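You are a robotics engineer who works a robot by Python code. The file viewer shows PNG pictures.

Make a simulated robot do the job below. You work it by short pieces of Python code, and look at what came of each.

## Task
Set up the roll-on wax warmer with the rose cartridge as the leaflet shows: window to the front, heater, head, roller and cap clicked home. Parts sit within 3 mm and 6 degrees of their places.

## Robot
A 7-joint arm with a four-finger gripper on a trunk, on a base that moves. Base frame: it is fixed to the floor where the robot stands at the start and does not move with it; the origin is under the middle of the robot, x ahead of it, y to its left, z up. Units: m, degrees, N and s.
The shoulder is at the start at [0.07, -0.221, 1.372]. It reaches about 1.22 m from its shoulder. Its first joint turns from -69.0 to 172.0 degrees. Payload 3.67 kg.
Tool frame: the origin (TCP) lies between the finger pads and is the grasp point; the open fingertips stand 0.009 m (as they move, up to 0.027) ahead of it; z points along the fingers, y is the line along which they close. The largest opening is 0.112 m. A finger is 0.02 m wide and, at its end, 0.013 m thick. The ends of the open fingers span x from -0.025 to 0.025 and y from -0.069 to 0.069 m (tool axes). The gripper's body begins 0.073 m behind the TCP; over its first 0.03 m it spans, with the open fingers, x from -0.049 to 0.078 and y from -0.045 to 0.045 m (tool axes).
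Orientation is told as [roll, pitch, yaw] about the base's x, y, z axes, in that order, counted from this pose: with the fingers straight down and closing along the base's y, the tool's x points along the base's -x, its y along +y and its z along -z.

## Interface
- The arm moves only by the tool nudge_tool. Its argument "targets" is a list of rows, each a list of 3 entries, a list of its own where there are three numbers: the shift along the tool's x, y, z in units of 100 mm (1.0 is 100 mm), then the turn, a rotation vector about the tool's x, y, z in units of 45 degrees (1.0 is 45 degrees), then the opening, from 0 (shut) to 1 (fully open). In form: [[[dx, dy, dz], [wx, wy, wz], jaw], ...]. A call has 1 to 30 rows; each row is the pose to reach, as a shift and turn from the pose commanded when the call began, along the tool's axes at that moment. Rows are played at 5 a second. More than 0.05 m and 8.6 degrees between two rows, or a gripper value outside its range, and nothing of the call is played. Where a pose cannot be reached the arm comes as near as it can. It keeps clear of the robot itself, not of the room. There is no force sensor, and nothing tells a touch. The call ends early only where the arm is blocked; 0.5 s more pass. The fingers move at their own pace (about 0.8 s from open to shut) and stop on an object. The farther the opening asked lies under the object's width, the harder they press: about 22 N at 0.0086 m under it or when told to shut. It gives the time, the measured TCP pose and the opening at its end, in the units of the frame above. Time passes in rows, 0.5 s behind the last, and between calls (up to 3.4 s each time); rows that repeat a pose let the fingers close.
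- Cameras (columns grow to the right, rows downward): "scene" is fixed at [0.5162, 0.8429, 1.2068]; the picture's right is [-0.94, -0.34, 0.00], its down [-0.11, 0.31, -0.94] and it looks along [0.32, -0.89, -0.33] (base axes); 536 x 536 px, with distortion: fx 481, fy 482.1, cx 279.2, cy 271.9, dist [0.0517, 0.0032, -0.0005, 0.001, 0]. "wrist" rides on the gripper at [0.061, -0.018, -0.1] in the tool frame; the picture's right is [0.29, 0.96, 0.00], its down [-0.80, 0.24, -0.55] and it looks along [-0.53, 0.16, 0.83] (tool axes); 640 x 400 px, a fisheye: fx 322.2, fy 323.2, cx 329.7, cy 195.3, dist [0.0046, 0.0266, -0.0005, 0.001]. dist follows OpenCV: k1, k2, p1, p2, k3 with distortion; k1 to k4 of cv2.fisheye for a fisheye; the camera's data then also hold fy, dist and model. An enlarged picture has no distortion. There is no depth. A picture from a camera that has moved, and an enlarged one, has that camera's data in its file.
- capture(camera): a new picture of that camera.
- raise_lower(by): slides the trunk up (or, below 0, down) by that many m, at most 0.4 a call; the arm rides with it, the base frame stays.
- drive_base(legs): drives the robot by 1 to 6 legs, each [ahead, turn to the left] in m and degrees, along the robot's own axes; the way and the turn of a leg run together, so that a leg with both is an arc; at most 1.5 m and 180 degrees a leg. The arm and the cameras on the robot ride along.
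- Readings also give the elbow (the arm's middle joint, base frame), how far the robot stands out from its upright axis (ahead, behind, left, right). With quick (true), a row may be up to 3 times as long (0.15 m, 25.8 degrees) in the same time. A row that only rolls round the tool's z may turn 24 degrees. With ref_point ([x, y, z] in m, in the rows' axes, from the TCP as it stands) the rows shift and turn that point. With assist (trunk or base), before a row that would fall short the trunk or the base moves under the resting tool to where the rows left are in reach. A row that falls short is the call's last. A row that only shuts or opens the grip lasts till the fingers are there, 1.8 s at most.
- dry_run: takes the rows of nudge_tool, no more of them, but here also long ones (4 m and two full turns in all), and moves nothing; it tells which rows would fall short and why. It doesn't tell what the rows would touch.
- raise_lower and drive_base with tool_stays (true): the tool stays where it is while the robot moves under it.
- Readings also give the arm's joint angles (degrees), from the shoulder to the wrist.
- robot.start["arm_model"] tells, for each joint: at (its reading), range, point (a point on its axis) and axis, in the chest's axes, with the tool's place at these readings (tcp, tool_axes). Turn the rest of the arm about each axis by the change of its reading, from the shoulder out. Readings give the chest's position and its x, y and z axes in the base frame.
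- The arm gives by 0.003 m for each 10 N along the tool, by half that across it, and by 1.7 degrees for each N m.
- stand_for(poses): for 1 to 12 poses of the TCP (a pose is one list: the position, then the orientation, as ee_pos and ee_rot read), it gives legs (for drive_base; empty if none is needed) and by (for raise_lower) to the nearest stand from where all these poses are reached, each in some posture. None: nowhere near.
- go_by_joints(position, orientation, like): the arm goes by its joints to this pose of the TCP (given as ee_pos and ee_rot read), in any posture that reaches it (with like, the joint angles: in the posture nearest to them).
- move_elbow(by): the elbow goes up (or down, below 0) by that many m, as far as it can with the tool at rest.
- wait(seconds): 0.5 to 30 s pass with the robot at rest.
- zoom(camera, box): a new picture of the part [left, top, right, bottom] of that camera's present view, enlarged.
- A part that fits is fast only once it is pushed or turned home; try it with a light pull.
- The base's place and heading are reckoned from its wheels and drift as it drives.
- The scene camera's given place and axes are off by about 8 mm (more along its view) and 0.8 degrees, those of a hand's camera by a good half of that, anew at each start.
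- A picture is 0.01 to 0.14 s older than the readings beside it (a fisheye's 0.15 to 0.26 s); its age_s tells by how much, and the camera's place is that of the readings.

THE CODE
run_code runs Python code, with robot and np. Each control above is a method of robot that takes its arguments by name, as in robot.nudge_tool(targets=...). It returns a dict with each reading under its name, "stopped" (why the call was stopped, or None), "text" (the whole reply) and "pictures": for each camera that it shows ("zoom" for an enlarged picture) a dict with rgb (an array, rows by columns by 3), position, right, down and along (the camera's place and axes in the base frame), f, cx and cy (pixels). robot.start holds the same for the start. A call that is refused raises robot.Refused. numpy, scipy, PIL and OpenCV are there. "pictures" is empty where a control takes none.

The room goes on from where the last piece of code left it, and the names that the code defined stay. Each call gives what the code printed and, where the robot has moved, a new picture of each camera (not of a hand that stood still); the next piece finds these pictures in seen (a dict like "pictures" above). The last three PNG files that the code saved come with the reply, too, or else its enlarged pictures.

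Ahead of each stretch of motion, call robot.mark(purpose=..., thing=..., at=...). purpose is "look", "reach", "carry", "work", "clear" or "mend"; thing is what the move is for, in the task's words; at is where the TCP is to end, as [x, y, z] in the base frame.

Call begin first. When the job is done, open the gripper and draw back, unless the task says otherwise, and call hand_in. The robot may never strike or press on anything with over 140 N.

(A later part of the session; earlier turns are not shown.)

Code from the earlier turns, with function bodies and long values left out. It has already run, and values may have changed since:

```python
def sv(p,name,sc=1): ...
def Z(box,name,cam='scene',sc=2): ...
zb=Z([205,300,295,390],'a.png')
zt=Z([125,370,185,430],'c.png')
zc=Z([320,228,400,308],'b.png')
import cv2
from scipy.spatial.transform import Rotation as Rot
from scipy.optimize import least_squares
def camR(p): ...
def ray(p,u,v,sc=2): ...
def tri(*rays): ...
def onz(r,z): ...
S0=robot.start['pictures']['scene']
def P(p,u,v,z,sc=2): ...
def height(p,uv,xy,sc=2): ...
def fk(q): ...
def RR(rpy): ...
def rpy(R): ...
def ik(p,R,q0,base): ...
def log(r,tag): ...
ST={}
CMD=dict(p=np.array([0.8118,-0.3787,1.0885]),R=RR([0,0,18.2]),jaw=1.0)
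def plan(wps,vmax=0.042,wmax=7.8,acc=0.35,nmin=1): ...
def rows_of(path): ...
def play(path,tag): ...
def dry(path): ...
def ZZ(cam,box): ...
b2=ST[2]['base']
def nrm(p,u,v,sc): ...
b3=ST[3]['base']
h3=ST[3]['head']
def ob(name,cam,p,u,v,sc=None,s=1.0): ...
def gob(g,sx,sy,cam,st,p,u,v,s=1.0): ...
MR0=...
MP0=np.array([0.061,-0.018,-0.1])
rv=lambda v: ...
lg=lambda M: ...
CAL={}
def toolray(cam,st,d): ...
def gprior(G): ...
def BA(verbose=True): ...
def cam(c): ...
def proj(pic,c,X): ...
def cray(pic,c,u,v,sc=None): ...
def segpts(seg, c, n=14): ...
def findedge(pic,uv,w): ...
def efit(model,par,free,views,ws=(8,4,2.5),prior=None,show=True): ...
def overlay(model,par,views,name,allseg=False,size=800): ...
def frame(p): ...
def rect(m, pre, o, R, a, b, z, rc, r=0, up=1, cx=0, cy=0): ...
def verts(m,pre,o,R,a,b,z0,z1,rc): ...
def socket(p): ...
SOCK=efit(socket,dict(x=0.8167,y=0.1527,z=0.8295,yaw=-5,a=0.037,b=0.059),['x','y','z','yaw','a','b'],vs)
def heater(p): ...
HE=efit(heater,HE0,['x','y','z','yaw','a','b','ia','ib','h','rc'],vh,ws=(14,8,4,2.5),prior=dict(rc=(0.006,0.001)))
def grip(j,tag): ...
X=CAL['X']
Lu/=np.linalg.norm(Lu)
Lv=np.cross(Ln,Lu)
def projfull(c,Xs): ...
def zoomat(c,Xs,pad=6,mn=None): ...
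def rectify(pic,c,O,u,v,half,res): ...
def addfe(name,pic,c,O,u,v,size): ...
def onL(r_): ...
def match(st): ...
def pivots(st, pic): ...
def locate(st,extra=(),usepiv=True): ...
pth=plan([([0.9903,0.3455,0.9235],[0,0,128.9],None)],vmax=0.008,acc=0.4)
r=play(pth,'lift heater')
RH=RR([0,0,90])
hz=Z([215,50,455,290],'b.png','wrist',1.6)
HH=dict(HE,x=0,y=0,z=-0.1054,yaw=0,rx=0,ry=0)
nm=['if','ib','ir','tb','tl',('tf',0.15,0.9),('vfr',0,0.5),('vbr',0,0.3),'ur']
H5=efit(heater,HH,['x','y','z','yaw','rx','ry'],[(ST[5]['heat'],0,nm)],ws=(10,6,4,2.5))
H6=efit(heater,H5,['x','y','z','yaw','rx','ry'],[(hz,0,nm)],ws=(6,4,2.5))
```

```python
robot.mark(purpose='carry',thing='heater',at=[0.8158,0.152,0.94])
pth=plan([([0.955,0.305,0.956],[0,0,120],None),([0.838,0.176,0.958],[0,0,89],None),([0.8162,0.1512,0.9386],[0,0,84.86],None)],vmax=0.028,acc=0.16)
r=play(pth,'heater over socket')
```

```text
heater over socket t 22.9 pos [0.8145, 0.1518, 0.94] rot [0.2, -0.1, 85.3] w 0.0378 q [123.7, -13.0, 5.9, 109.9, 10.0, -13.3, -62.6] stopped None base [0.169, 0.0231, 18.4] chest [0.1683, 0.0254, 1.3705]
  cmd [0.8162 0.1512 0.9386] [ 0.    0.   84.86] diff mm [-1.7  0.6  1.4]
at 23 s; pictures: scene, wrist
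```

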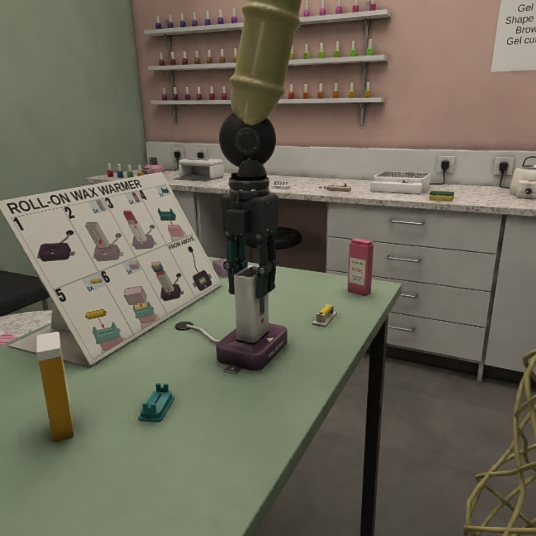

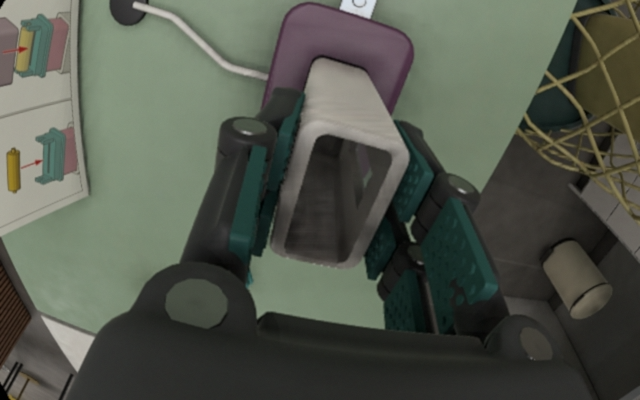

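```python
def station(k):
    ST[k]=dict(r=r,W=seen['wrist'],S=seen['scene'],cmd=dict(CMD))
station(6)
p5=ZZ('scene',[60,280,150,370])
for nm,uv in [('L5a',(100,327)),('L5b',(93,333)),('L5c',(112,343)),('L5d',(88,318)),('L5e',(95,355))]:
    addfe(nm,p5,'S',onL(cray(S0,'S',*uv,1)),Lu,Lv,0.010)
locate(6)
hz=ZZ('wrist',[215,50,455,290]);hf=ZZ('wrist',[295,35,395,135]);hs=ZZ('scene',[205,260,300,355])
def h2w(par,st):
    p,R=CAL['T'][st];o,Q=frame(par);A=R@RH.T;e=Rot.from_matrix(A@Q).as_euler('xyz',degrees=True);o=p+A@o
    return dict(par,x=o[0],y=o[1],z=o[2],rx=e[0],ry=e[1],yaw=e[2])
def w2h(par,st):
    p,R=CAL['T'][st];o,Q=frame(par);A=RH@R.T;e=Rot.from_matrix(A@Q).as_euler('xyz',degrees=True);o=A@(o-p)
    return dict(par,x=o[0],y=o[1],z=o[2],rx=e[0],ry=e[1],yaw=e[2])
Hw=h2w(H6,6);print({k:round(v,4) for k,v in Hw.items()})
nm=['if','ib','ir','tb','tl',('tf',0.15,0.9),('vfr',0,0.5),('vbr',0,0.3),'ur']
vv=[(hz,6,nm),(hf,6,['ur',('vfr',0,0.5),('vbr',0,0.3)]),(hs,'S',['ul','uf',('vbl',0,0.6),('vfr',0,0.6),'il','ib'])]
Hw=efit(heater,Hw,['x','y','z','yaw','rx','ry'],vv,ws=(6,4,2.5))
overlay(heater,Hw,vv[1:],'a.png')
efit(socket,SOCK,['x','y'],[(hf,6,['sr',('sb',0,0.15),('sf',0,0.3)])],ws=(5,3))
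overlay(socket,SOCK,[(hf,6,['sr','sb','sf']),(hs,'S',['sl','sf','sb'])],'b.png')
```

```text
st 6 [0.8161 0.1512 0.9388] [-0.01 -0.03 85.06] vs cmd mm [-0.07  0.    0.22] deg [ 0.03 -0.01  0.2 ] sd [0.37 0.56 0.28]
   [('Larr', 1.4), ('L56', 0.2), ('L5a', 0.5), ('L5b', 0.6), ('L5c', 3.1), ('L5d', 0.8), ('L5e', 1.4), ('piv', 0.8), ('piv', 1.0)]
{'x': np.float64(0.8169), 'y': np.float64(0.1524), 'z': np.float64(0.8334), 'yaw': np.float64(-4.7798), 'a': np.float64(0.0376), 'b': np.float64(0.0591), 'ia': np.float64(0.0261), 'ib': np.float64(0.0525), 'h': np.float64(0.1152), 'rc': np.float64(0.0062), 're': 0.0015, 'rx': np.float64(-0.0578), 'ry': np.float64(-0.2758)}
{'x': 0.8163, 'y': 0.1526, 'z': 0.8326, 'yaw': -3.9329, 'a': 0.0376, 'b': 0.0591, 'ia': 0.0261, 'ib': 0.0525, 'h': 0.1152, 'rc': 0.0062, 're': 0.0015, 'rx': -0.192, 'ry': -0.1219}
  [('6', 'if', -0.07, 0.17), ('6', 'ib', -0.15, 0.17), ('6', 'ir', 0.01, 0.07), ('6', 'tb', -0.0, 0.16), ('6', 'tl', 0.22, 0.09), ('6', 'tf', 0.06, 0.13), ('6', 'vfr', -0.07, 0.04), ('6', 'vbr', -0.28, 0.11), ('6', 'ur', -0.06, 0.12), ('6', 'ur', 0.0, 0.11), ('6', 'vfr', -0.06, 0.03), ('6', 'vbr', -0.09, 0.07), ('S', 'ul', -0.0, 0.03), ('S', 'uf', 0.36, 0.19), ('S', 'vbl', -0.18, 0.11), ('S', 'vfr', -0.46, 0.11), ('S', 'il', -0.07, 0.03), ('S', 'ib', 0.11, 0.14)]
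{'x': 0.8167, 'y': 0.1528, 'z': 0.8292, 'yaw': -5.1901, 'a': 0.0389, 'b': 0.0609}
  [('6', 'sr', -0.02, 0.14), ('6', 'sb', -0.02, 0.0), ('6', 'sf', 0.15, 0.17)]
at 23 s; pictures: a.png, b.png
```

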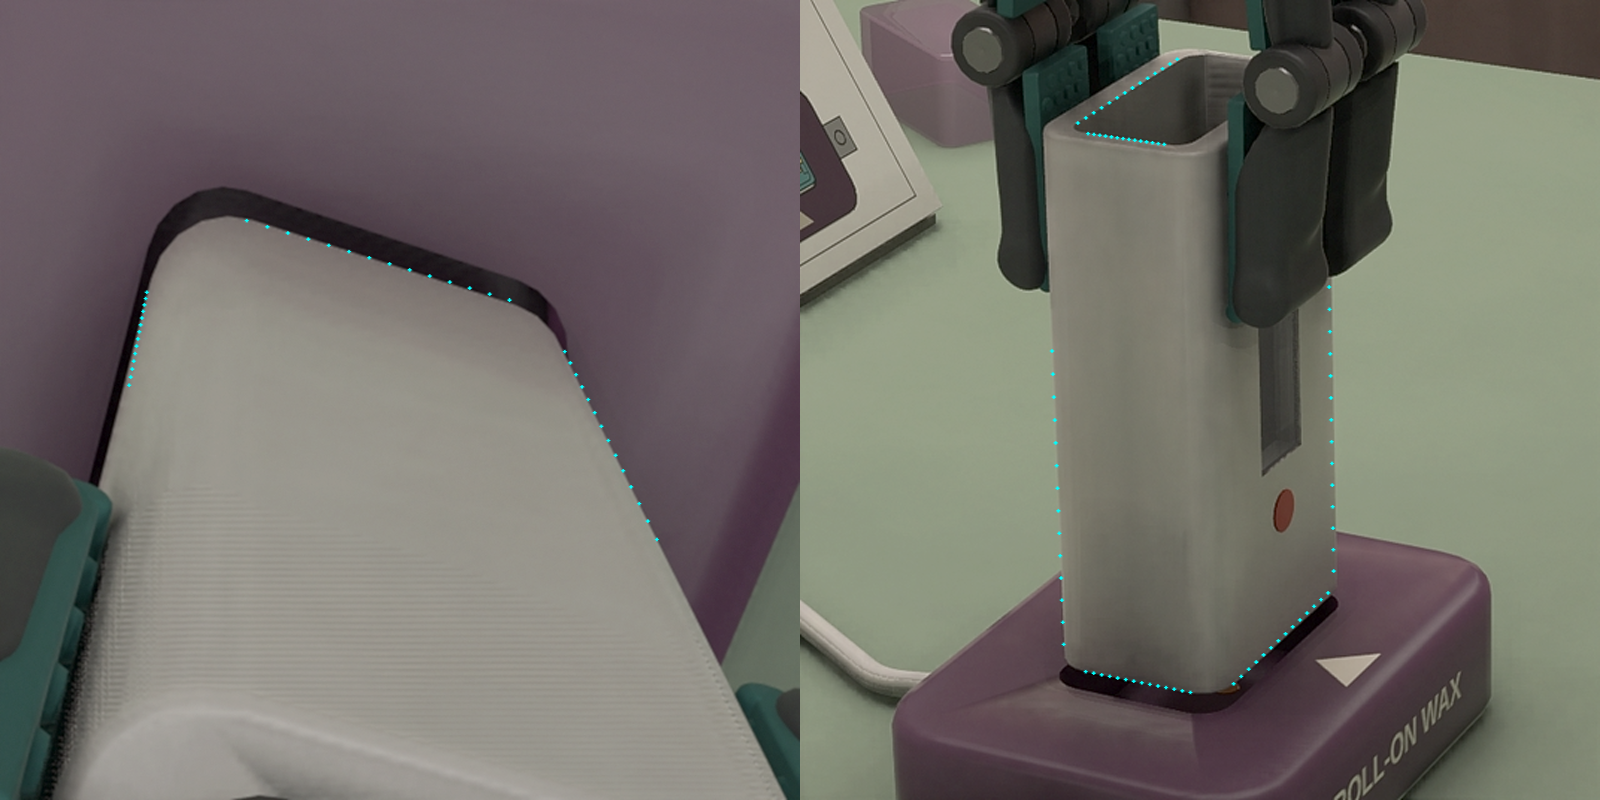

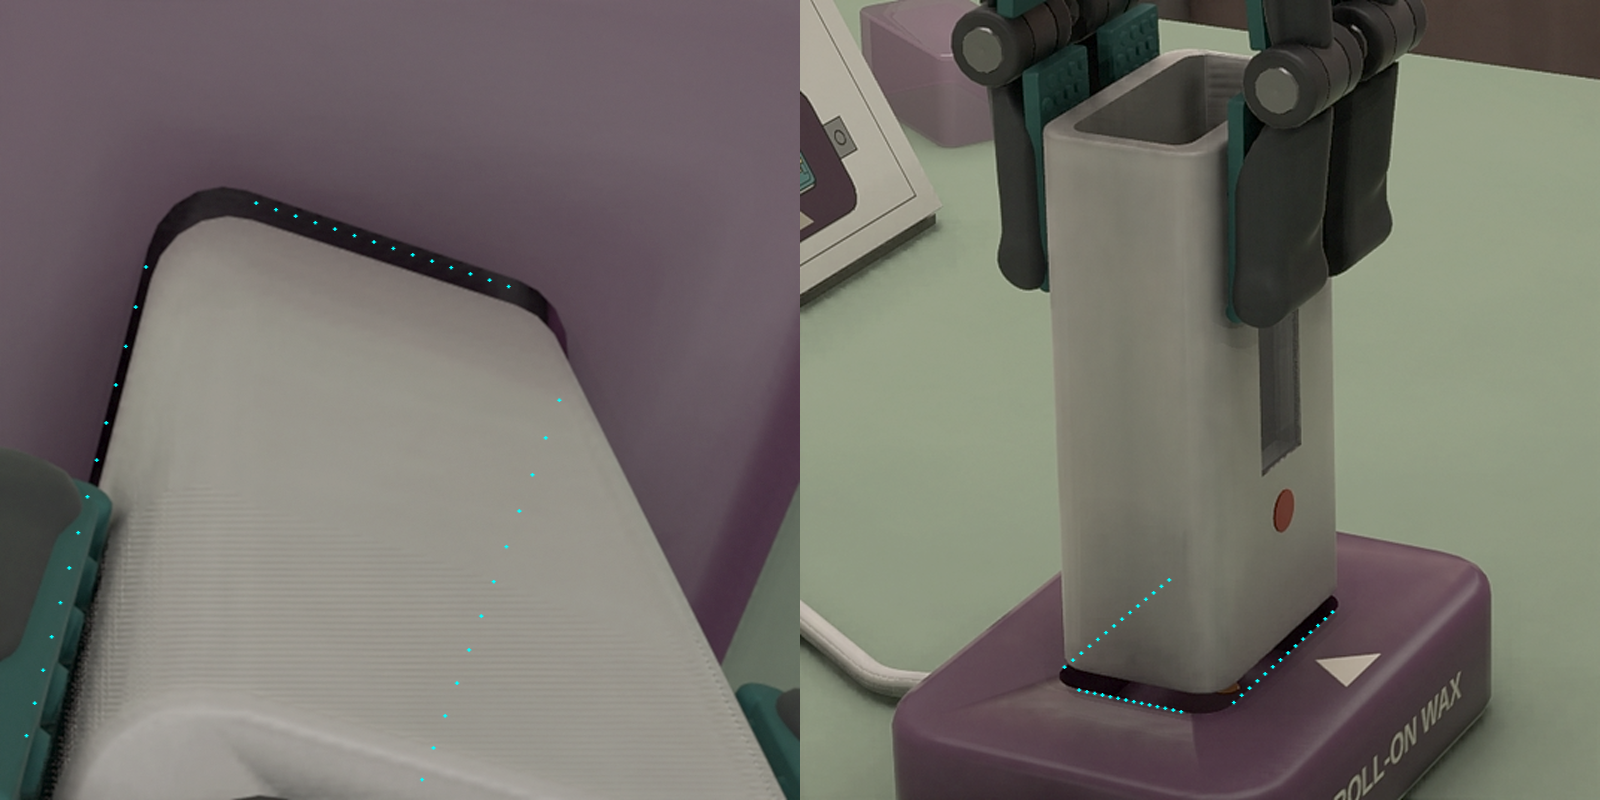

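```python
def basem(p):
    m={};o,R=frame(p);rect(m,'s',o,R,p['a'],p['b'],0,0.007)
    rect(m,'t',o,R,p['A'],p['B'],0,0.016,p['re'],1,p['cx'],0);rect(m,'u',o,R,p['A'],p['B'],-0.03,0.016,p['re'],-1,p['cx'],0)
    verts(m,'v',o+R@[p['cx'],0,0],R,p['A'],p['B'],-0.025,-0.005,p['rc']);return m
BASE=dict(SOCK,A=0.088,B=0.118,cx=0,re=0.003,rc=0.015)
vb=[(zb,'S',['tb','tr']),(b2,2,['tf','tl','ub']),(b3,3,['tf','tr']),(ST[4]['base'],4,['ur',('tf',0,0.6),('tb',0,0.5)])]
overlay(basem,BASE,vb,'a.png',True,480)
for uv in [(150,480),(720,420)]: pass
for pic,c,uv in[(b2,2,(740,720)),(b2,2,(400,950)),(b3,3,(450,800)),(b3,3,(918,430)),(zb,'S',(300,380)),(zb,'S',(750,275))]:
    o,R=frame(SOCK);print(R.T@(onz(cray(pic,c,*uv),0.828)-o))
```

```text
[-0.0447  0.0002 -0.0012]
[-0.0078  0.0606 -0.0012]
[-0.0445  0.0164 -0.0012]
[ 0.0045 -0.061  -0.0012]
[ 0.0456 -0.0009 -0.0012]
[ 0.0002 -0.0619 -0.0012]
at 23 s; pictures: a.png
```

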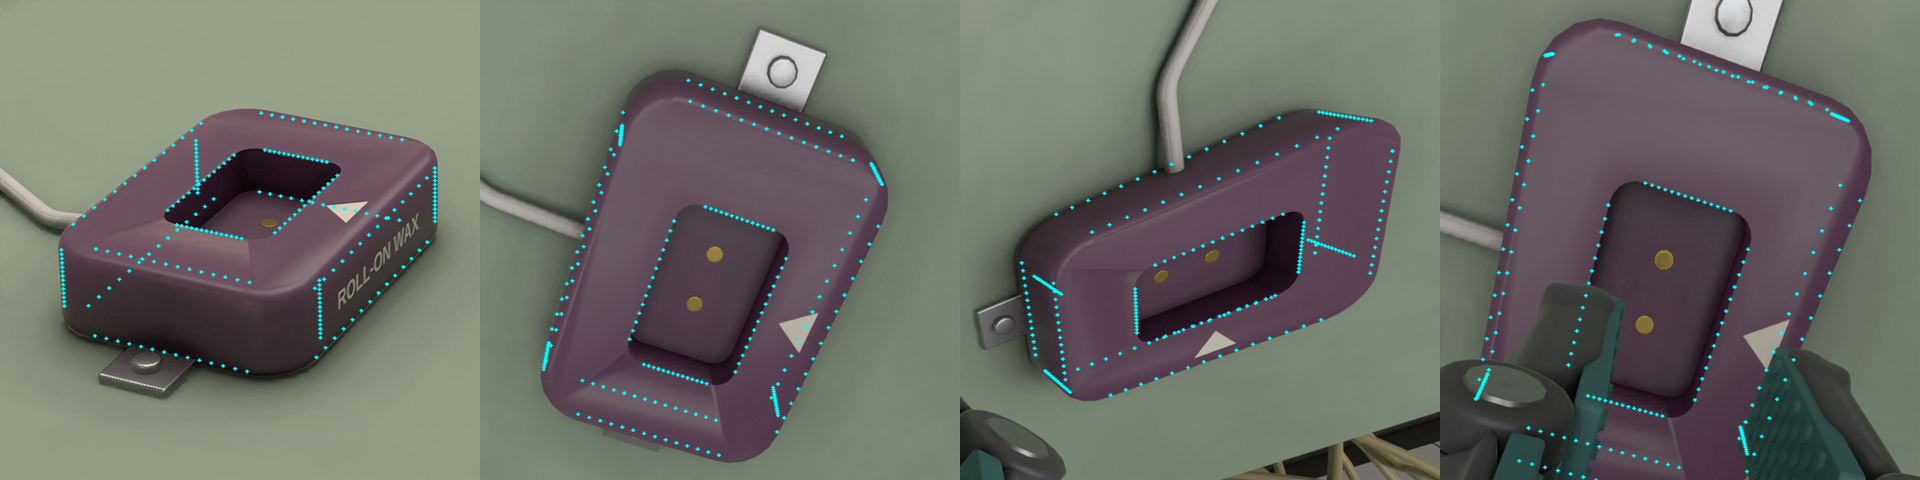

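```python
BASE.update(A=0.090,B=0.124)
vb=[(zb,'S',['tb','tr']),(b2,2,['tf','tl','ur',('ub',0,0.45)]),(b3,3,['tf','tr','ub']),(ST[4]['base'],4,['ur',('tf',0,0.6),('ub',0,0.35)])]
BASE=efit(basem,BASE,['A','B','re'],vb,ws=(6,4,2.5))
def locate2(st,views,ws=(8,4,2.5),feat=True):
    s_=ST[st];r_=s_['r'];p0=np.array(r_['ee_pos']);R0_=RR(r_['ee_rot']);W=s_['W'];Rw=camR(W);M=CAL['M'];S=CAL['S']
    x=np.r_[CAL['T'][st][0]-p0,lg(CAL['T'][st][1]@R0_.T)]
    for w in ws:
        E=[]
        for pic,m,names in views:
            for nm in names:
                nm,rng=(nm,(0,1)) if isinstance(nm,str) else (nm[0],nm[1:])
                sg=m[nm];sg=(sg[0]+rng[0]*(sg[1]-sg[0]),sg[0]+rng[1]*(sg[1]-sg[0]))+sg[2:]
                Xs=segpts(sg,st);q,n,ok=findedge(pic,proj(pic,st,Xs),w);p,R=cam(st)
                E.append((pic,nm,Xs,q,n,ok,((Xs.mean(0)-p)@R[:,2])/pic['f']*1000))
        def f(x,det=False):
            p=p0+x[:3];R=rv(x[3:])@R0_;CAL['T'][st]=(p,R);res=[]
            for nm,O,d,_ in (s_['m'] if feat else []):
                e=(R@M[1]).T@(O-p-R@M[0]);res.append((e/np.linalg.norm(e)-d)/0.0015)
            for sy,d,_ in s_['pv']:
                e=S[1].T@(p+R@(CAL['G']['A']*[-1,sy,1])-S[0]);res.append((e/np.linalg.norm(e)-d)/0.0003)
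            er=[(((proj(pic,st,Xs)-q)@n)*mm)[ok] for pic,nm,Xs,q,n,ok,mm in E]
            if det: return [round(float(np.linalg.norm(v)),1) for v in res],[(e[1],round(float(np.median(v)),2),round(float(np.std(v)),2)) for e,v in zip(E,er) if len(v)]
            return np.concatenate(res+[v/0.35 for v in er]+[x[:3]/0.0012,x[3:]/0.0025,(p+R@MP0-W['position'])/0.0012,lg(R@MR0@Rw.T)/0.003])
        s=least_squares(f,x,loss='soft_l1',x_scale=0.001);x=s.x;f(x)
    p,R=CAL['T'][st]
    print('st',st,p,rpy(R).round(2),'vs cmd mm',((p-s_['cmd']['p'])*1000).round(2),'deg',np.degrees(lg(R@s_['cmd']['R'].T)).round(2),'sd',(np.sqrt(np.diag(np.linalg.inv(s.jac.T@s.jac)))[:3]*1000).round(2))
    print('  ',f(x,True))
bz=ZZ('wrist',[255,0,425,170])
nb=['ur',('tf',0,0.6),('ub',0,0.35)]
locate2(6,[(bz,basem(BASE),nb)])
locate2(6,[(bz,basem(BASE),nb),(hf,basem(BASE),['sr',('sb',0,0.4)])],ws=(4,2.5))
overlay(basem,BASE,[(bz,6,nb),(hf,6,['sr','sb'])],'b.png')
Hw=h2w(H6,6);print({k:round(float(v),4) for k,v in Hw.items()})
Hw=efit(heater,Hw,['x','y','z','yaw','rx','ry'],vv,ws=(6,4,2.5))
Hs=efit(heater,Hw,['x','y','z','yaw','rx','ry','rc'],vv,ws=(6,4,2.5))
```

```text
{'x': 0.8165, 'y': 0.153, 'z': 0.8292, 'yaw': -5.1901, 'a': 0.0389, 'b': 0.0609, 'A': 0.0892, 'B': 0.1234, 'cx': 0.0, 're': 0.0029, 'rc': 0.015}
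  [('S', 'tb', -0.17, 0.05), ('S', 'tr', 0.04, 0.05), ('2', 'tf', 0.02, 0.05), ('2', 'tl', 0.0, 0.05), ('2', 'ur', -0.06, 0.05), ('2', 'ub', 0.24, 0.19), ('3', 'tf', 0.1, 0.06), ('3', 'tr', 0.18, 0.09), ('3', 'ub', 0.14, 0.18), ('4', 'ur', -0.09, 0.04), ('4', 'tf', 0.1, 0.07), ('4', 'ub', 0.09, 0.08)]
st 6 [0.8159 0.1517 0.9389] [ 0.   -0.06 84.95] vs cmd mm [-0.33  0.53  0.34] deg [ 0.06 -0.    0.09] sd [0.13 0.2  0.16]
   ([0.5, 0.4, 0.5, 0.6, 1.1, 0.7, 1.0, 0.8, 1.1], [('ur', 0.0, 0.04), ('tf', -0.01, 0.14), ('ub', -0.01, 0.1)])
st 6 [0.8159 0.1518 0.939 ] [ 0.   -0.03 84.94] vs cmd mm [-0.27  0.64  0.4 ] deg [0.03 0.   0.08] sd [0.12 0.17 0.15]
   ([0.3, 0.5, 0.5, 0.6, 1.0, 0.7, 1.0, 0.9, 1.6], [('ur', 0.05, 0.04), ('tf', -0.07, 0.08), ('ub', -0.06, 0.1), ('sr', -0.08, 0.01), ('sb', 0.07, 0.01)])
{'x': 0.8167, 'y': 0.1531, 'z': 0.8336, 'yaw': -4.8934, 'a': 0.0376, 'b': 0.0591, 'ia': 0.0261, 'ib': 0.0525, 'h': 0.1152, 'rc': 0.0062, 're': 0.0015, 'rx': -0.0602, 'ry': -0.2655}
{'x': 0.816, 'y': 0.1533, 'z': 0.8328, 'yaw': -3.9614, 'a': 0.0376, 'b': 0.0591, 'ia': 0.0261, 'ib': 0.0525, 'h': 0.1152, 'rc': 0.0062, 're': 0.0015, 'rx': -0.1985, 'ry': -0.0854}
  [('6', 'if', -0.07, 0.19), ('6', 'ib', -0.15, 0.19), ('6', 'ir', -0.03, 0.07), ('6', 'tb', 0.01, 0.16), ('6', 'tl', 0.22, 0.1), ('6', 'tf', 0.06, 0.14), ('6', 'vfr', -0.1, 0.05), ('6', 'vbr', -0.3, 0.11), ('6', 'ur', -0.07, 0.13), ('6', 'ur', 0.0, 0.12), ('6', 'vfr', -0.09, 0.03), ('6', 'vbr', -0.1, 0.07), ('S', 'ul', -0.02, 0.04), ('S', 'uf', 0.35, 0.2), ('S', 'vbl', -0.24, 0.11), ('S', 'vfr', -0.45, 0.1), ('S', 'il', -0.08, 0.04), ('S', 'ib', 0.22, 0.13)]
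{'x': 0.8157, 'y': 0.1533, 'z': 0.8328, 'yaw': -4.5663, 'a': 0.0376, 'b': 0.0591, 'ia': 0.0261, 'ib': 0.0525, 'h': 0.1152, 'rc': 0.0068, 're': 0.0015, 'rx': -0.1996, 'ry': 0.1034}
  [('6', 'if', -0.06, 0.06), ('6', 'ib', -0.13, 0.07), ('6', 'ir', -0.01, 0.02), ('6', 'tb', -0.14, 0.18), ('6', 'tl', 0.24, 0.04), ('6', 'tf', 0.09, 0.07), ('6', 'vfr', -0.06, 0.09), ('6', 'vbr', -0.69, 0.05), ('6', 'ur', -0.08, 0.06), ('6', 'ur', 0.01, 0.04), ('6', 'vfr', -0.06, 0.07), ('6', 'vbr', -0.51, 0.03), ('S', 'ul', -0.01, 0.03), ('S', 'uf', 0.18, 0.11), ('S', 'vbl', -0.03, 0.14), ('S', 'vfr', -0.31, 0.12), ('S', 'il', -0.07, 0.04), ('S', 'ib', 0.2, 0.07)]
at 23 s; pictures: b.png
```

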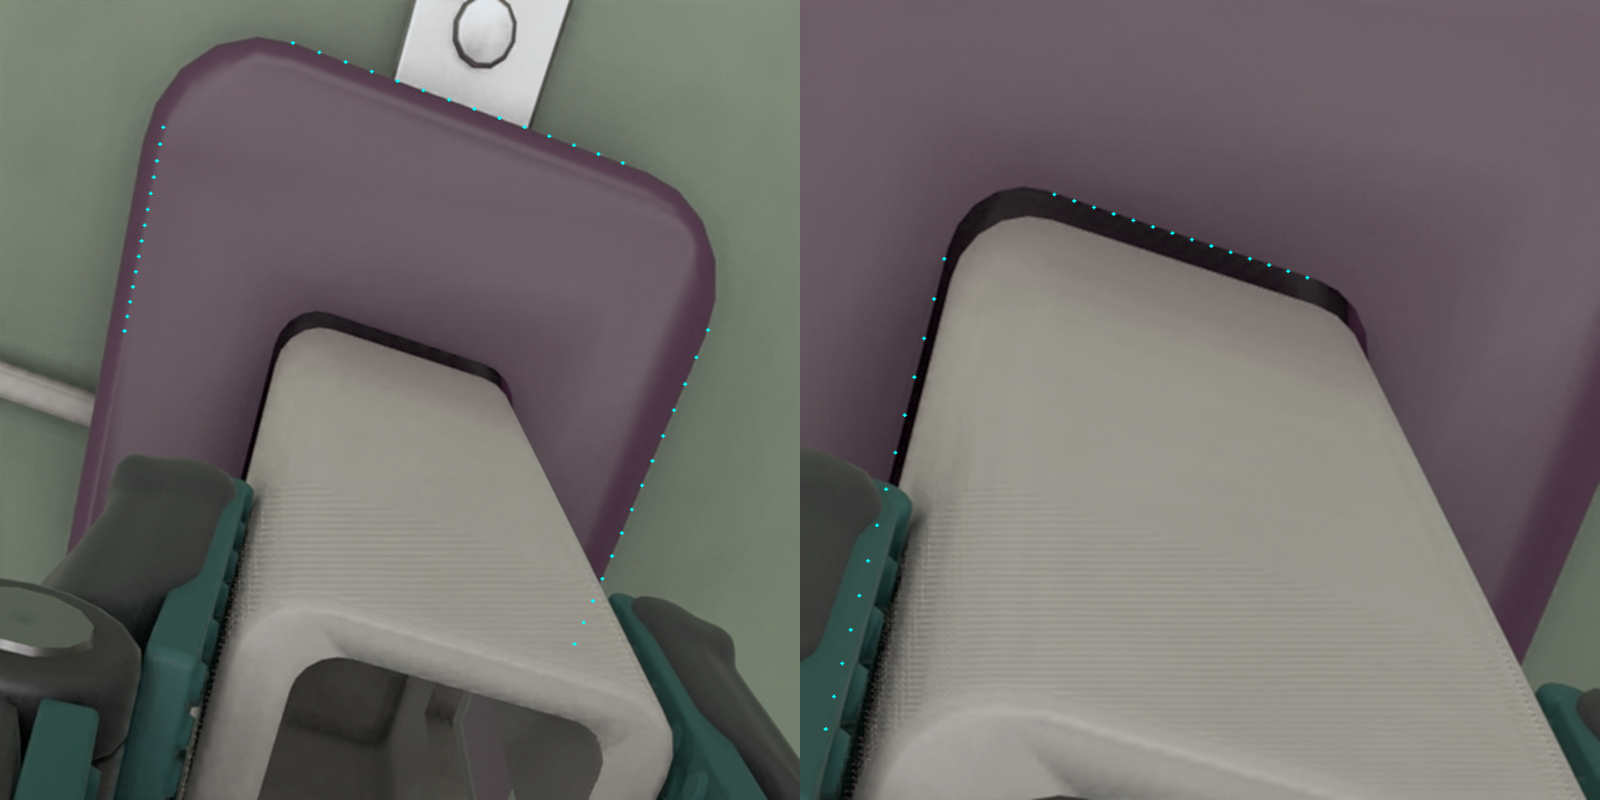

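```python
robot.mark(purpose='work',thing='heater',at=[0.8161,0.1516,0.919])
pth=plan([([0.8165,0.1510,0.934],[0,0,84.4],None),([0.8165,0.1510,0.9125],[0,0,84.4],None)],vmax=0.005,acc=0.4)
pth.append(pth[-1])
r=play(pth,'press heater')
```

```text
press heater t 24.8 pos [0.8143, 0.1512, 0.9197] rot [-0.2, -0.1, 84.6] w 0.0378 q [121.5, -13.2, 5.5, 108.8, 9.9, -12.0, -62.1] stopped None base [0.169, 0.0231, 18.4] chest [0.1682, 0.0259, 1.3693]
  cmd [0.8165 0.151  0.9125] [ 0.   0.  84.4] diff mm [-2.2  0.2  7.2]
at 25 s; pictures: scene, wrist
```

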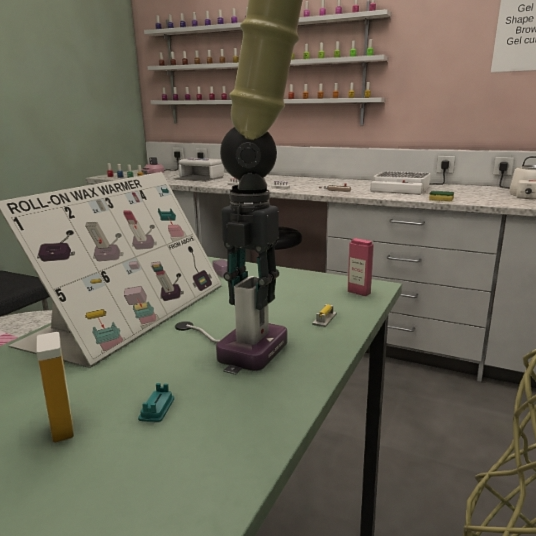

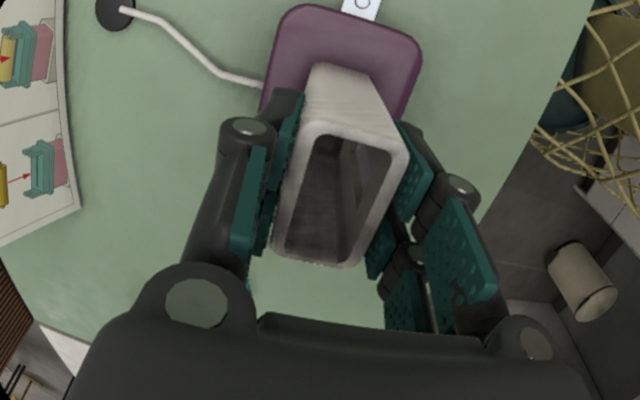

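```python
hs6=hs
station(7);locate(7)
bz=ZZ('wrist',[255,0,425,170]);nb=['ur',('tf',0,0.6),('ub',0,0.35)]
locate2(7,[(bz,basem(BASE),nb)])
hz=ZZ('wrist',[215,50,455,290]);hs=ZZ('scene',[205,260,300,355])
Hw=h2w(H6,7);print({k:round(float(v),4) for k,v in Hw.items()})
nm=['if','ib','ir','tb','tl',('tf',0.15,0.9),('vfr',0.2,0.5)]
vv=[(hz,7,nm),(hs,'S',[('vbl',0.2,0.6),('vfr',0.2,0.6),'il','ib'])]
H7=efit(heater,Hw,['x','y','z','yaw','rx','ry'],vv,ws=(6,4,2.5))
overlay(heater,H7,vv,'a.png')
def redz(pic):
    im=pic['rgb'].astype(float);m=(im[...,0]>1.6*im[...,1])&(im[...,0]>1.7*im[...,2])&(im[...,0]>50)&(im[...,1]>0.8*im[...,2])
    n,l,st_,ce=cv2.connectedComponentsWithStats(m.astype(np.uint8));k=1+st_[1:,4].argmax();return ce[k]
for pic,par in((hs6,Hs),(hs,H7)):
    o,R=frame(par);c_,d=cray(pic,'S',*redz(pic),1);Y=c_+d*np.dot(o+R@[-0.0193,0,0]-c_,R[:,0])/np.dot(d,R[:,0]);print('red dot',Y,R.T@(Y-o))
print('red on table',X['red'][2]-0.7994)
sv(hs,'b.png',2)
```

```text
st 7 [0.8162 0.1509 0.9191] [-0.2   0.04 84.52] vs cmd mm [-0.26 -0.12  6.62] deg [-0.06 -0.19  0.12] sd [0.32 0.45 0.25]
   [('L56', 0.5), ('L5a', 0.3), ('L5b', 0.5), ('L5c', 0.3), ('L5e', 1.1), ('piv', 0.7), ('piv', 0.6)]
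st 7 [0.816 0.151 0.919] [-0.15 -0.07 84.46] vs cmd mm [-0.45  0.    6.5 ] deg [ 0.05 -0.16  0.06] sd [0.12 0.19 0.16]
   ([0.4, 0.5, 0.3, 0.5, 0.7, 1.2, 0.3], [('ur', -0.0, 0.04), ('tf', 0.13, 0.1), ('ub', -0.15, 0.09)])
{'x': 0.8171, 'y': 0.1523, 'z': 0.8136, 'yaw': -5.3805, 'a': 0.0376, 'b': 0.0591, 'ia': 0.0261, 'ib': 0.0525, 'h': 0.1152, 'rc': 0.0062, 're': 0.0015, 'rx': -0.0234, 'ry': -0.4207}
{'x': 0.8164, 'y': 0.1528, 'z': 0.813, 'yaw': -5.2455, 'a': 0.0376, 'b': 0.0591, 'ia': 0.0261, 'ib': 0.0525, 'h': 0.1152, 'rc': 0.0062, 're': 0.0015, 'rx': 0.0266, 'ry': -0.0753}
  [('7', 'if', 0.02, 0.04), ('7', 'ib', -0.05, 0.04), ('7', 'ir', -0.06, 0.01), ('7', 'tb', -0.12, 0.09), ('7', 'tl', 0.08, 0.04), ('7', 'tf', 0.14, 0.04), ('7', 'vfr', 0.05, 0.02), ('S', 'vbl', -0.08, 0.12), ('S', 'vfr', 0.12, 0.08), ('S', 'il', 0.08, 0.04), ('S', 'ib', 0.0, 0.03)]
red dot [0.7965 0.1545 0.862 ] [-0.0193 -0.0004  0.0292]
red dot [0.7971 0.1546 0.8426] [-0.0193  0.0001  0.0296]
red on table 0.029119297109071574
at 25 s; pictures: a.png, b.png
```

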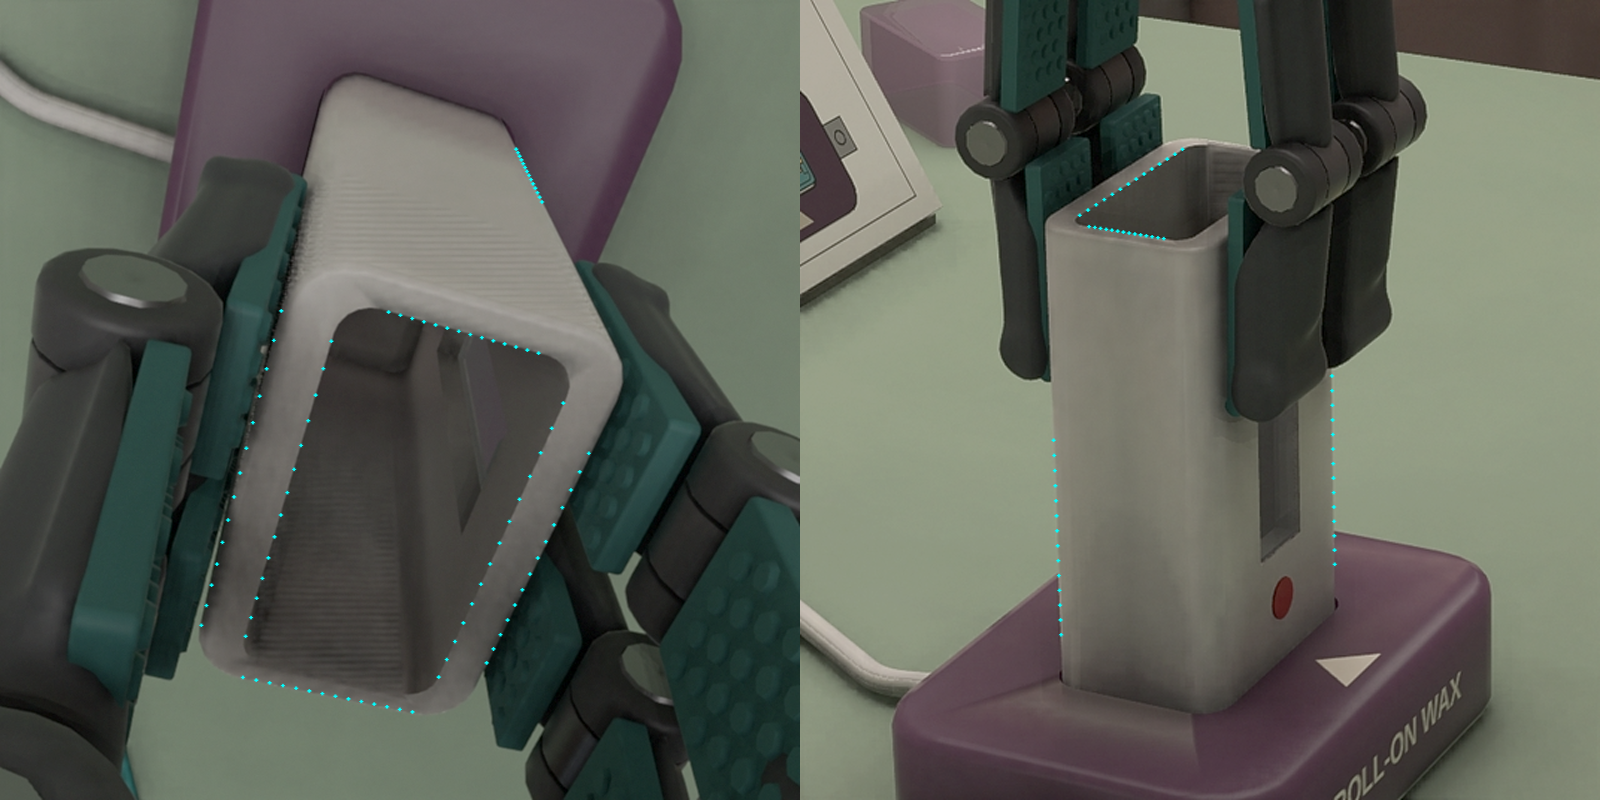

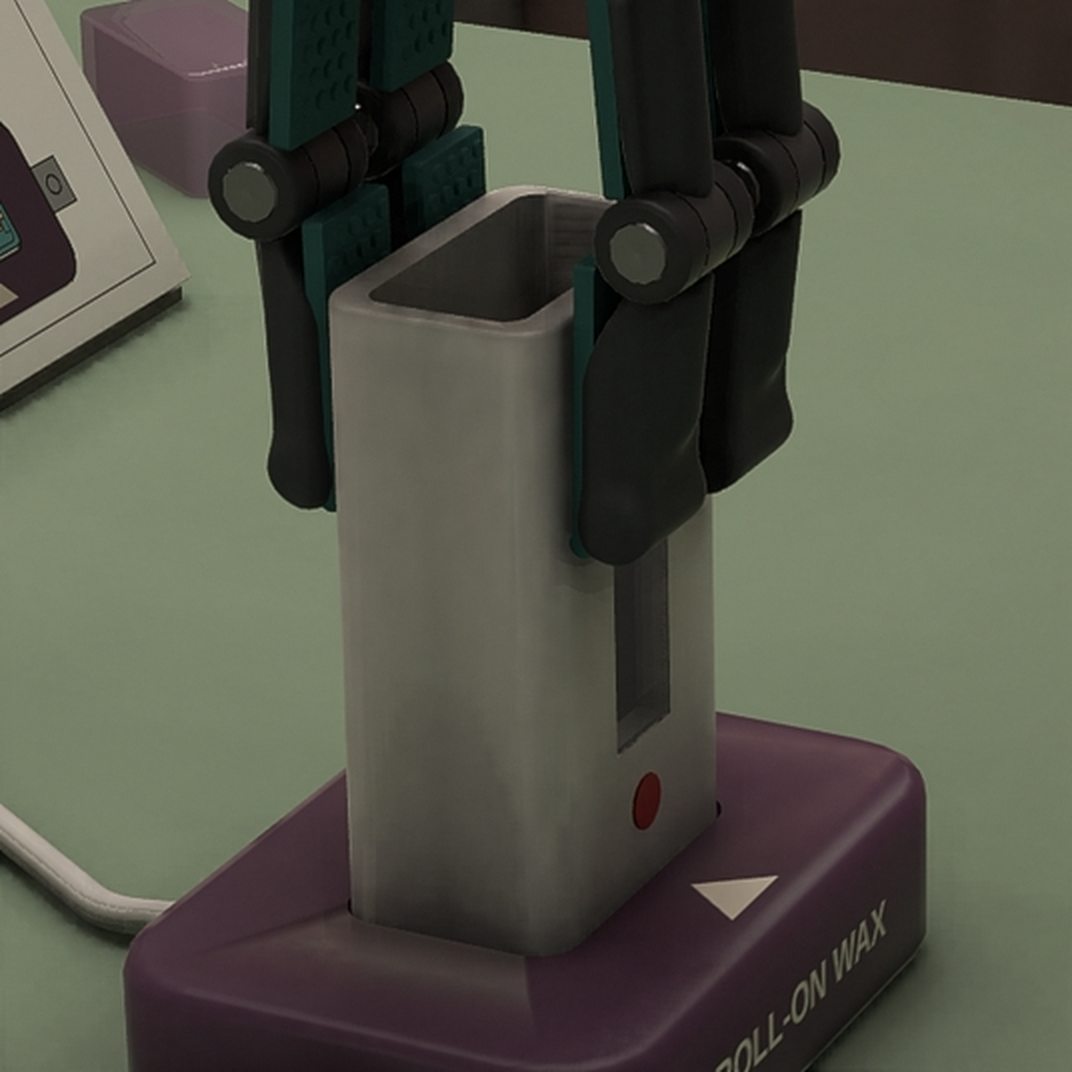

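```python
robot.mark(purpose='work',thing='heater',at=[0.816,0.151,0.920])
pth=plan([([0.8165,0.1510,0.9204],[0,0,84.4],None)],vmax=0.005,acc=0.6)
r=play(pth,'pull heater')
hs8=Z([205,260,300,355],'a.png')
print('red dot px',redz(hs),redz(hs8),'mm per px',0.84/hs['f']*1000)
def cart(p):
    m={};o,R=frame(p)
    rect(m,'n',o,R,p['na'],p['nb'],p['h']+p['nh'],p['nrc'],0.0005);rect(m,'t',o,R,p['a'],p['b'],p['h'],p['rc'],p['re']);rect(m,'u',o,R,p['a'],p['b'],0,p['rc'],p['re'],-1)
    verts(m,'v',o,R,p['a'],p['b'],0.004,p['h']-0.003,p['rc']);verts(m,'w',o,R,p['na'],p['nb'],p['h']+0.001,p['h']+p['nh']-0.001,p['nrc']);return m
ro=ST[1]['rose']
print(tri(cray(zc,'S',558,170),cray(ro,1,632,612)))
print([onz(cray(ro,1,*q),0.7994) for q in[(85,478),(320,328)]])
```

```text
pull heater t 25.7 pos [0.8143, 0.1512, 0.9197] rot [-0.2, -0.1, 84.6] w 0.0378 q [121.7, -13.2, 5.5, 109.0, 9.9, -11.8, -62.0] stopped None base [0.169, 0.0231, 18.4] chest [0.1697, 0.0259, 1.3698]
  cmd [0.8165 0.151  0.9204] [ 0.   0.  84.4] diff mm [-2.2  0.2 -0.7]
red dot px [323.3697 399.3033] [323.3945 399.1927] mm per px 0.3094492540062626
(array([ 0.6935, -0.1923,  0.9233]), [0.00031034714809784534, 0.0003103471480981481])
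[array([ 0.7143, -0.2105,  0.7994]), array([ 0.6678, -0.1945,  0.7994])]
at 26 s; pictures: scene, wrist, a.png
```

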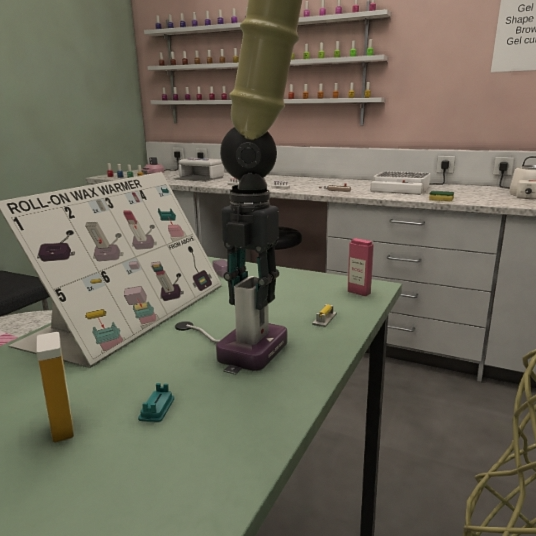

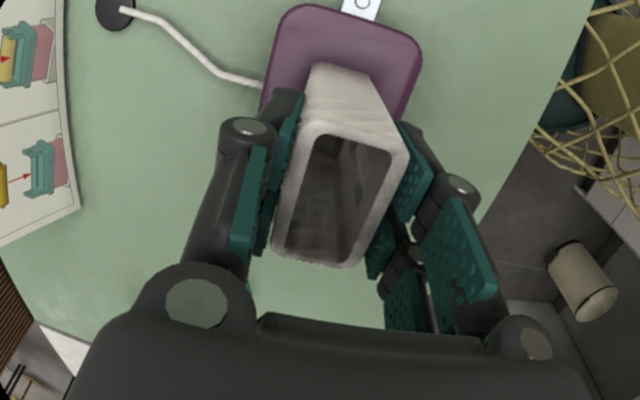

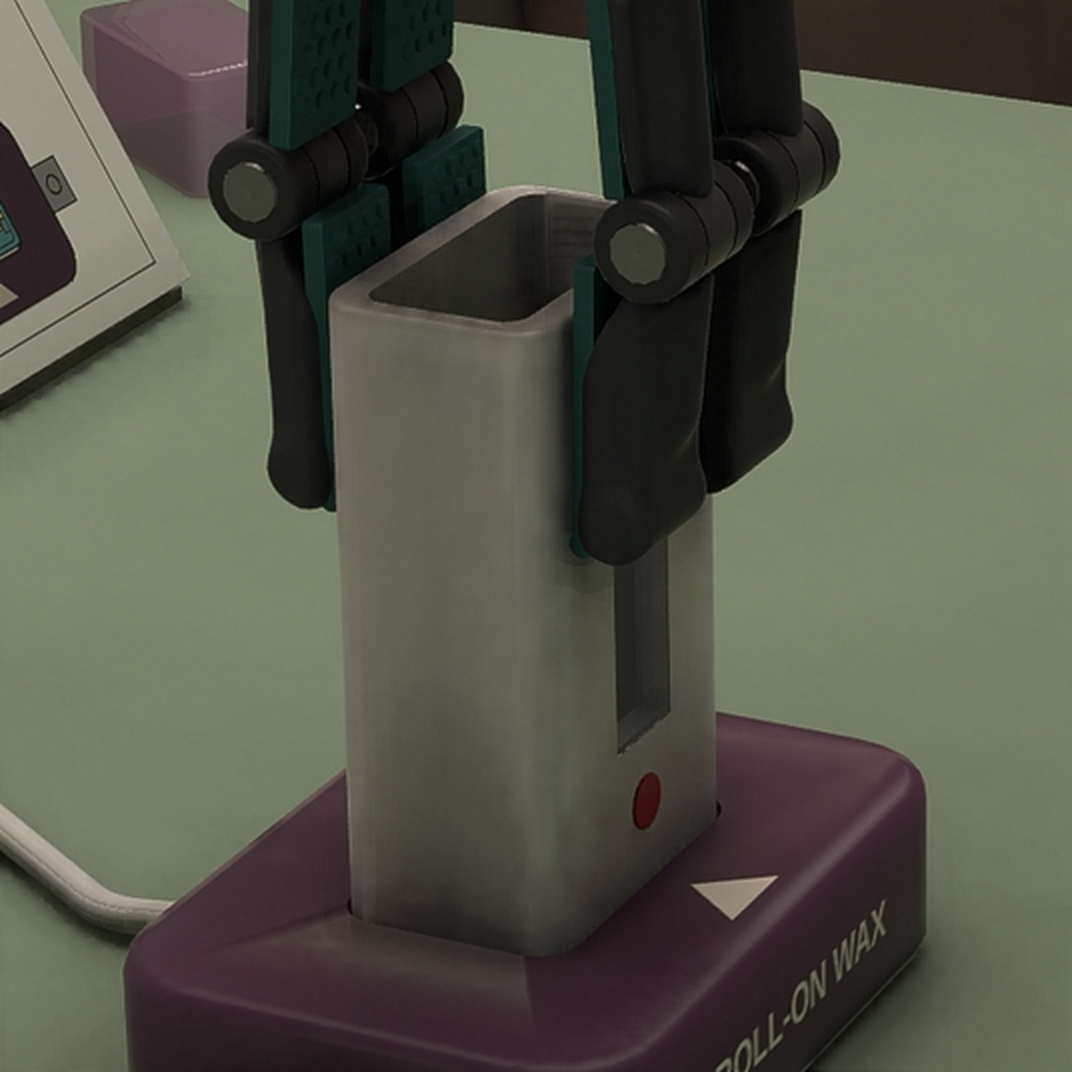

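```python
CA=dict(x=0.6935,y=-0.1923,z=0.7994,yaw=-109,a=0.0235,b=0.050,h=0.117,nh=0.007,na=0.018,nb=0.044,nrc=0.003,rc=0.004,re=0.001)
# yaw -109: local -x face looks to the scene camera
vc=[(zc,'S',['nb','uf','vfl','vbr','ur']),(ro,1,['nf','nb','nr','nl','ub','vbr','vfl'])]
overlay(cart,CA,vc,'a.png',True)
# cavity floor
o,R=frame(HE);c_,d=cray(ST[3]['heat'],3,450,568);Y=c_+d*np.dot(o+R@[0,0.02625,0]-c_,R[:,1])/np.dot(d,R[:,1]);print('floor',R.T@(Y-o))
c_,d=cray(ST[3]['heat'],3,450,580);Y=c_+d*np.dot(o+R@[0,0.02625,0]-c_,R[:,1])/np.dot(d,R[:,1]);print('floor',R.T@(Y-o))
```

```text
floor [-0.0011  0.0262  0.0146]
floor [-0.0011  0.0262  0.0193]
at 26 s; pictures: a.png
```

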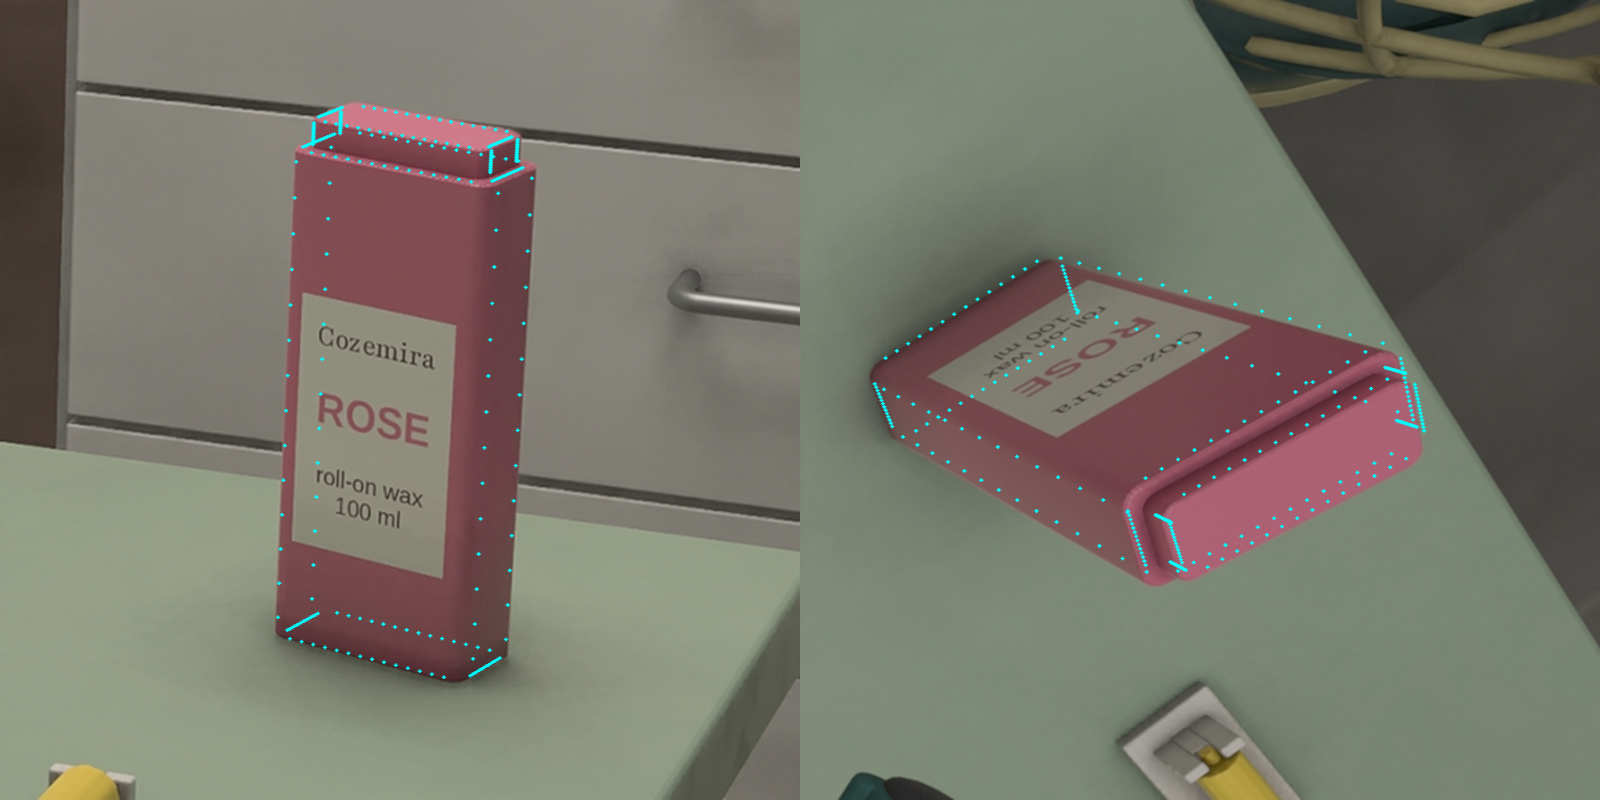

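```python
CA.update(y=-0.1916,na=0.0195,a=0.0245,nh=0.0075)
vc=[(zc,'S',['nb','nf','uf','vfl','vbr','ur','wfl','wbr']),(ro,1,['nf','nb','nr','nl','ub','vbr','vfl','tb'])]
CA=efit(cart,CA,['x','y','yaw','a','b','h','nh','na','nb'],vc,ws=(9,6,4,2.5))
overlay(cart,CA,vc,'a.png',False)
def headm(p):
    m={};o,R=frame(p)
    rect(m,'F',o,R,p['a'],p['b'],p['fh'],0.005,0.001);rect(m,'u',o,R,p['a'],p['b'],0,0.005,0.001,-1)
    rect(m,'t',o,R,p['ba'],p['bb'],p['h'],0.004,0.001);rect(m,'s',o,R,p['sa'],p['sb'],p['h']+0.0003,-0.0005)
    for s,n in((1,'L'),(-1,'R')):
        for t,k in((1,'B'),(-1,'F')):
            rect(m,n+k,o,R,p['pa'],p['pb'],p['ph'],-0.0002,0.0005,1,t*p['px'],s*p['py'])
            verts(m,n+k+'v',o+R@[t*p['px'],s*p['py'],0],R,p['pa'],p['pb'],p['h']+0.002,p['ph']-0.001,0.0005)
    return m
c4=(X['p1']+X['p2']+X['p3']+X['p4'])/4;print(c4,np.linalg.norm(X['p1']-X['p3']),np.linalg.norm(X['p1']-X['p2']))
HD=dict(x=c4[0],y=c4[1],z=0.7994,yaw=12.7,a=0.032,b=0.058,fh=0.004,ba=0.027,bb=0.053,h=0.0126,sa=0.003,sb=0.0374,pa=0.0062,pb=0.004,px=0.0058,py=0.0247,ph=0.0251)
vd=[(zt,'S',['ul','uf','tb','sf','sb','RBr','RFr','RBvbl','RFvfr','LBvbl','LFvfr']),(h3,3,['ub','ur','tf','sf','sb','sl','sr','LFf','LFl','RFf','RFl','LBl','LBf','RBl','RBf'])]
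overlay(headm,HD,vd,'b.png',True)
```

```text
{'x': 0.694, 'y': -0.1915, 'z': 0.7994, 'yaw': -110.4159, 'a': 0.0247, 'b': 0.052, 'h': 0.1182, 'nh': 0.0061, 'na': 0.0189, 'nb': 0.0463, 'nrc': 0.003, 'rc': 0.004, 're': 0.001}
  [('S', 'nb', -0.35, 0.07), ('S', 'nf', 0.21, 0.04), ('S', 'uf', -0.06, 0.06), ('S', 'vfl', -0.9, 0.0), ('S', 'vbr', -0.15, 0.09), ('S', 'ur', 0.09, 0.05), ('S', 'wfl', -0.88, 0.0), ('S', 'wbr', -0.14, 0.09), ('1', 'nf', 0.02, 0.02), ('1', 'nb', 0.25, 0.04), ('1', 'nr', 0.31, 0.22), ('1', 'nl', 0.09, 0.06), ('1', 'ub', 0.01, 0.03), ('1', 'vfl', 0.11, 0.15), ('1', 'tb', -0.0, 0.03)]
[0.8803 0.3551 0.8245] 0.04951716989137689 0.011551666528282574
at 26 s; pictures: a.png, b.png
```

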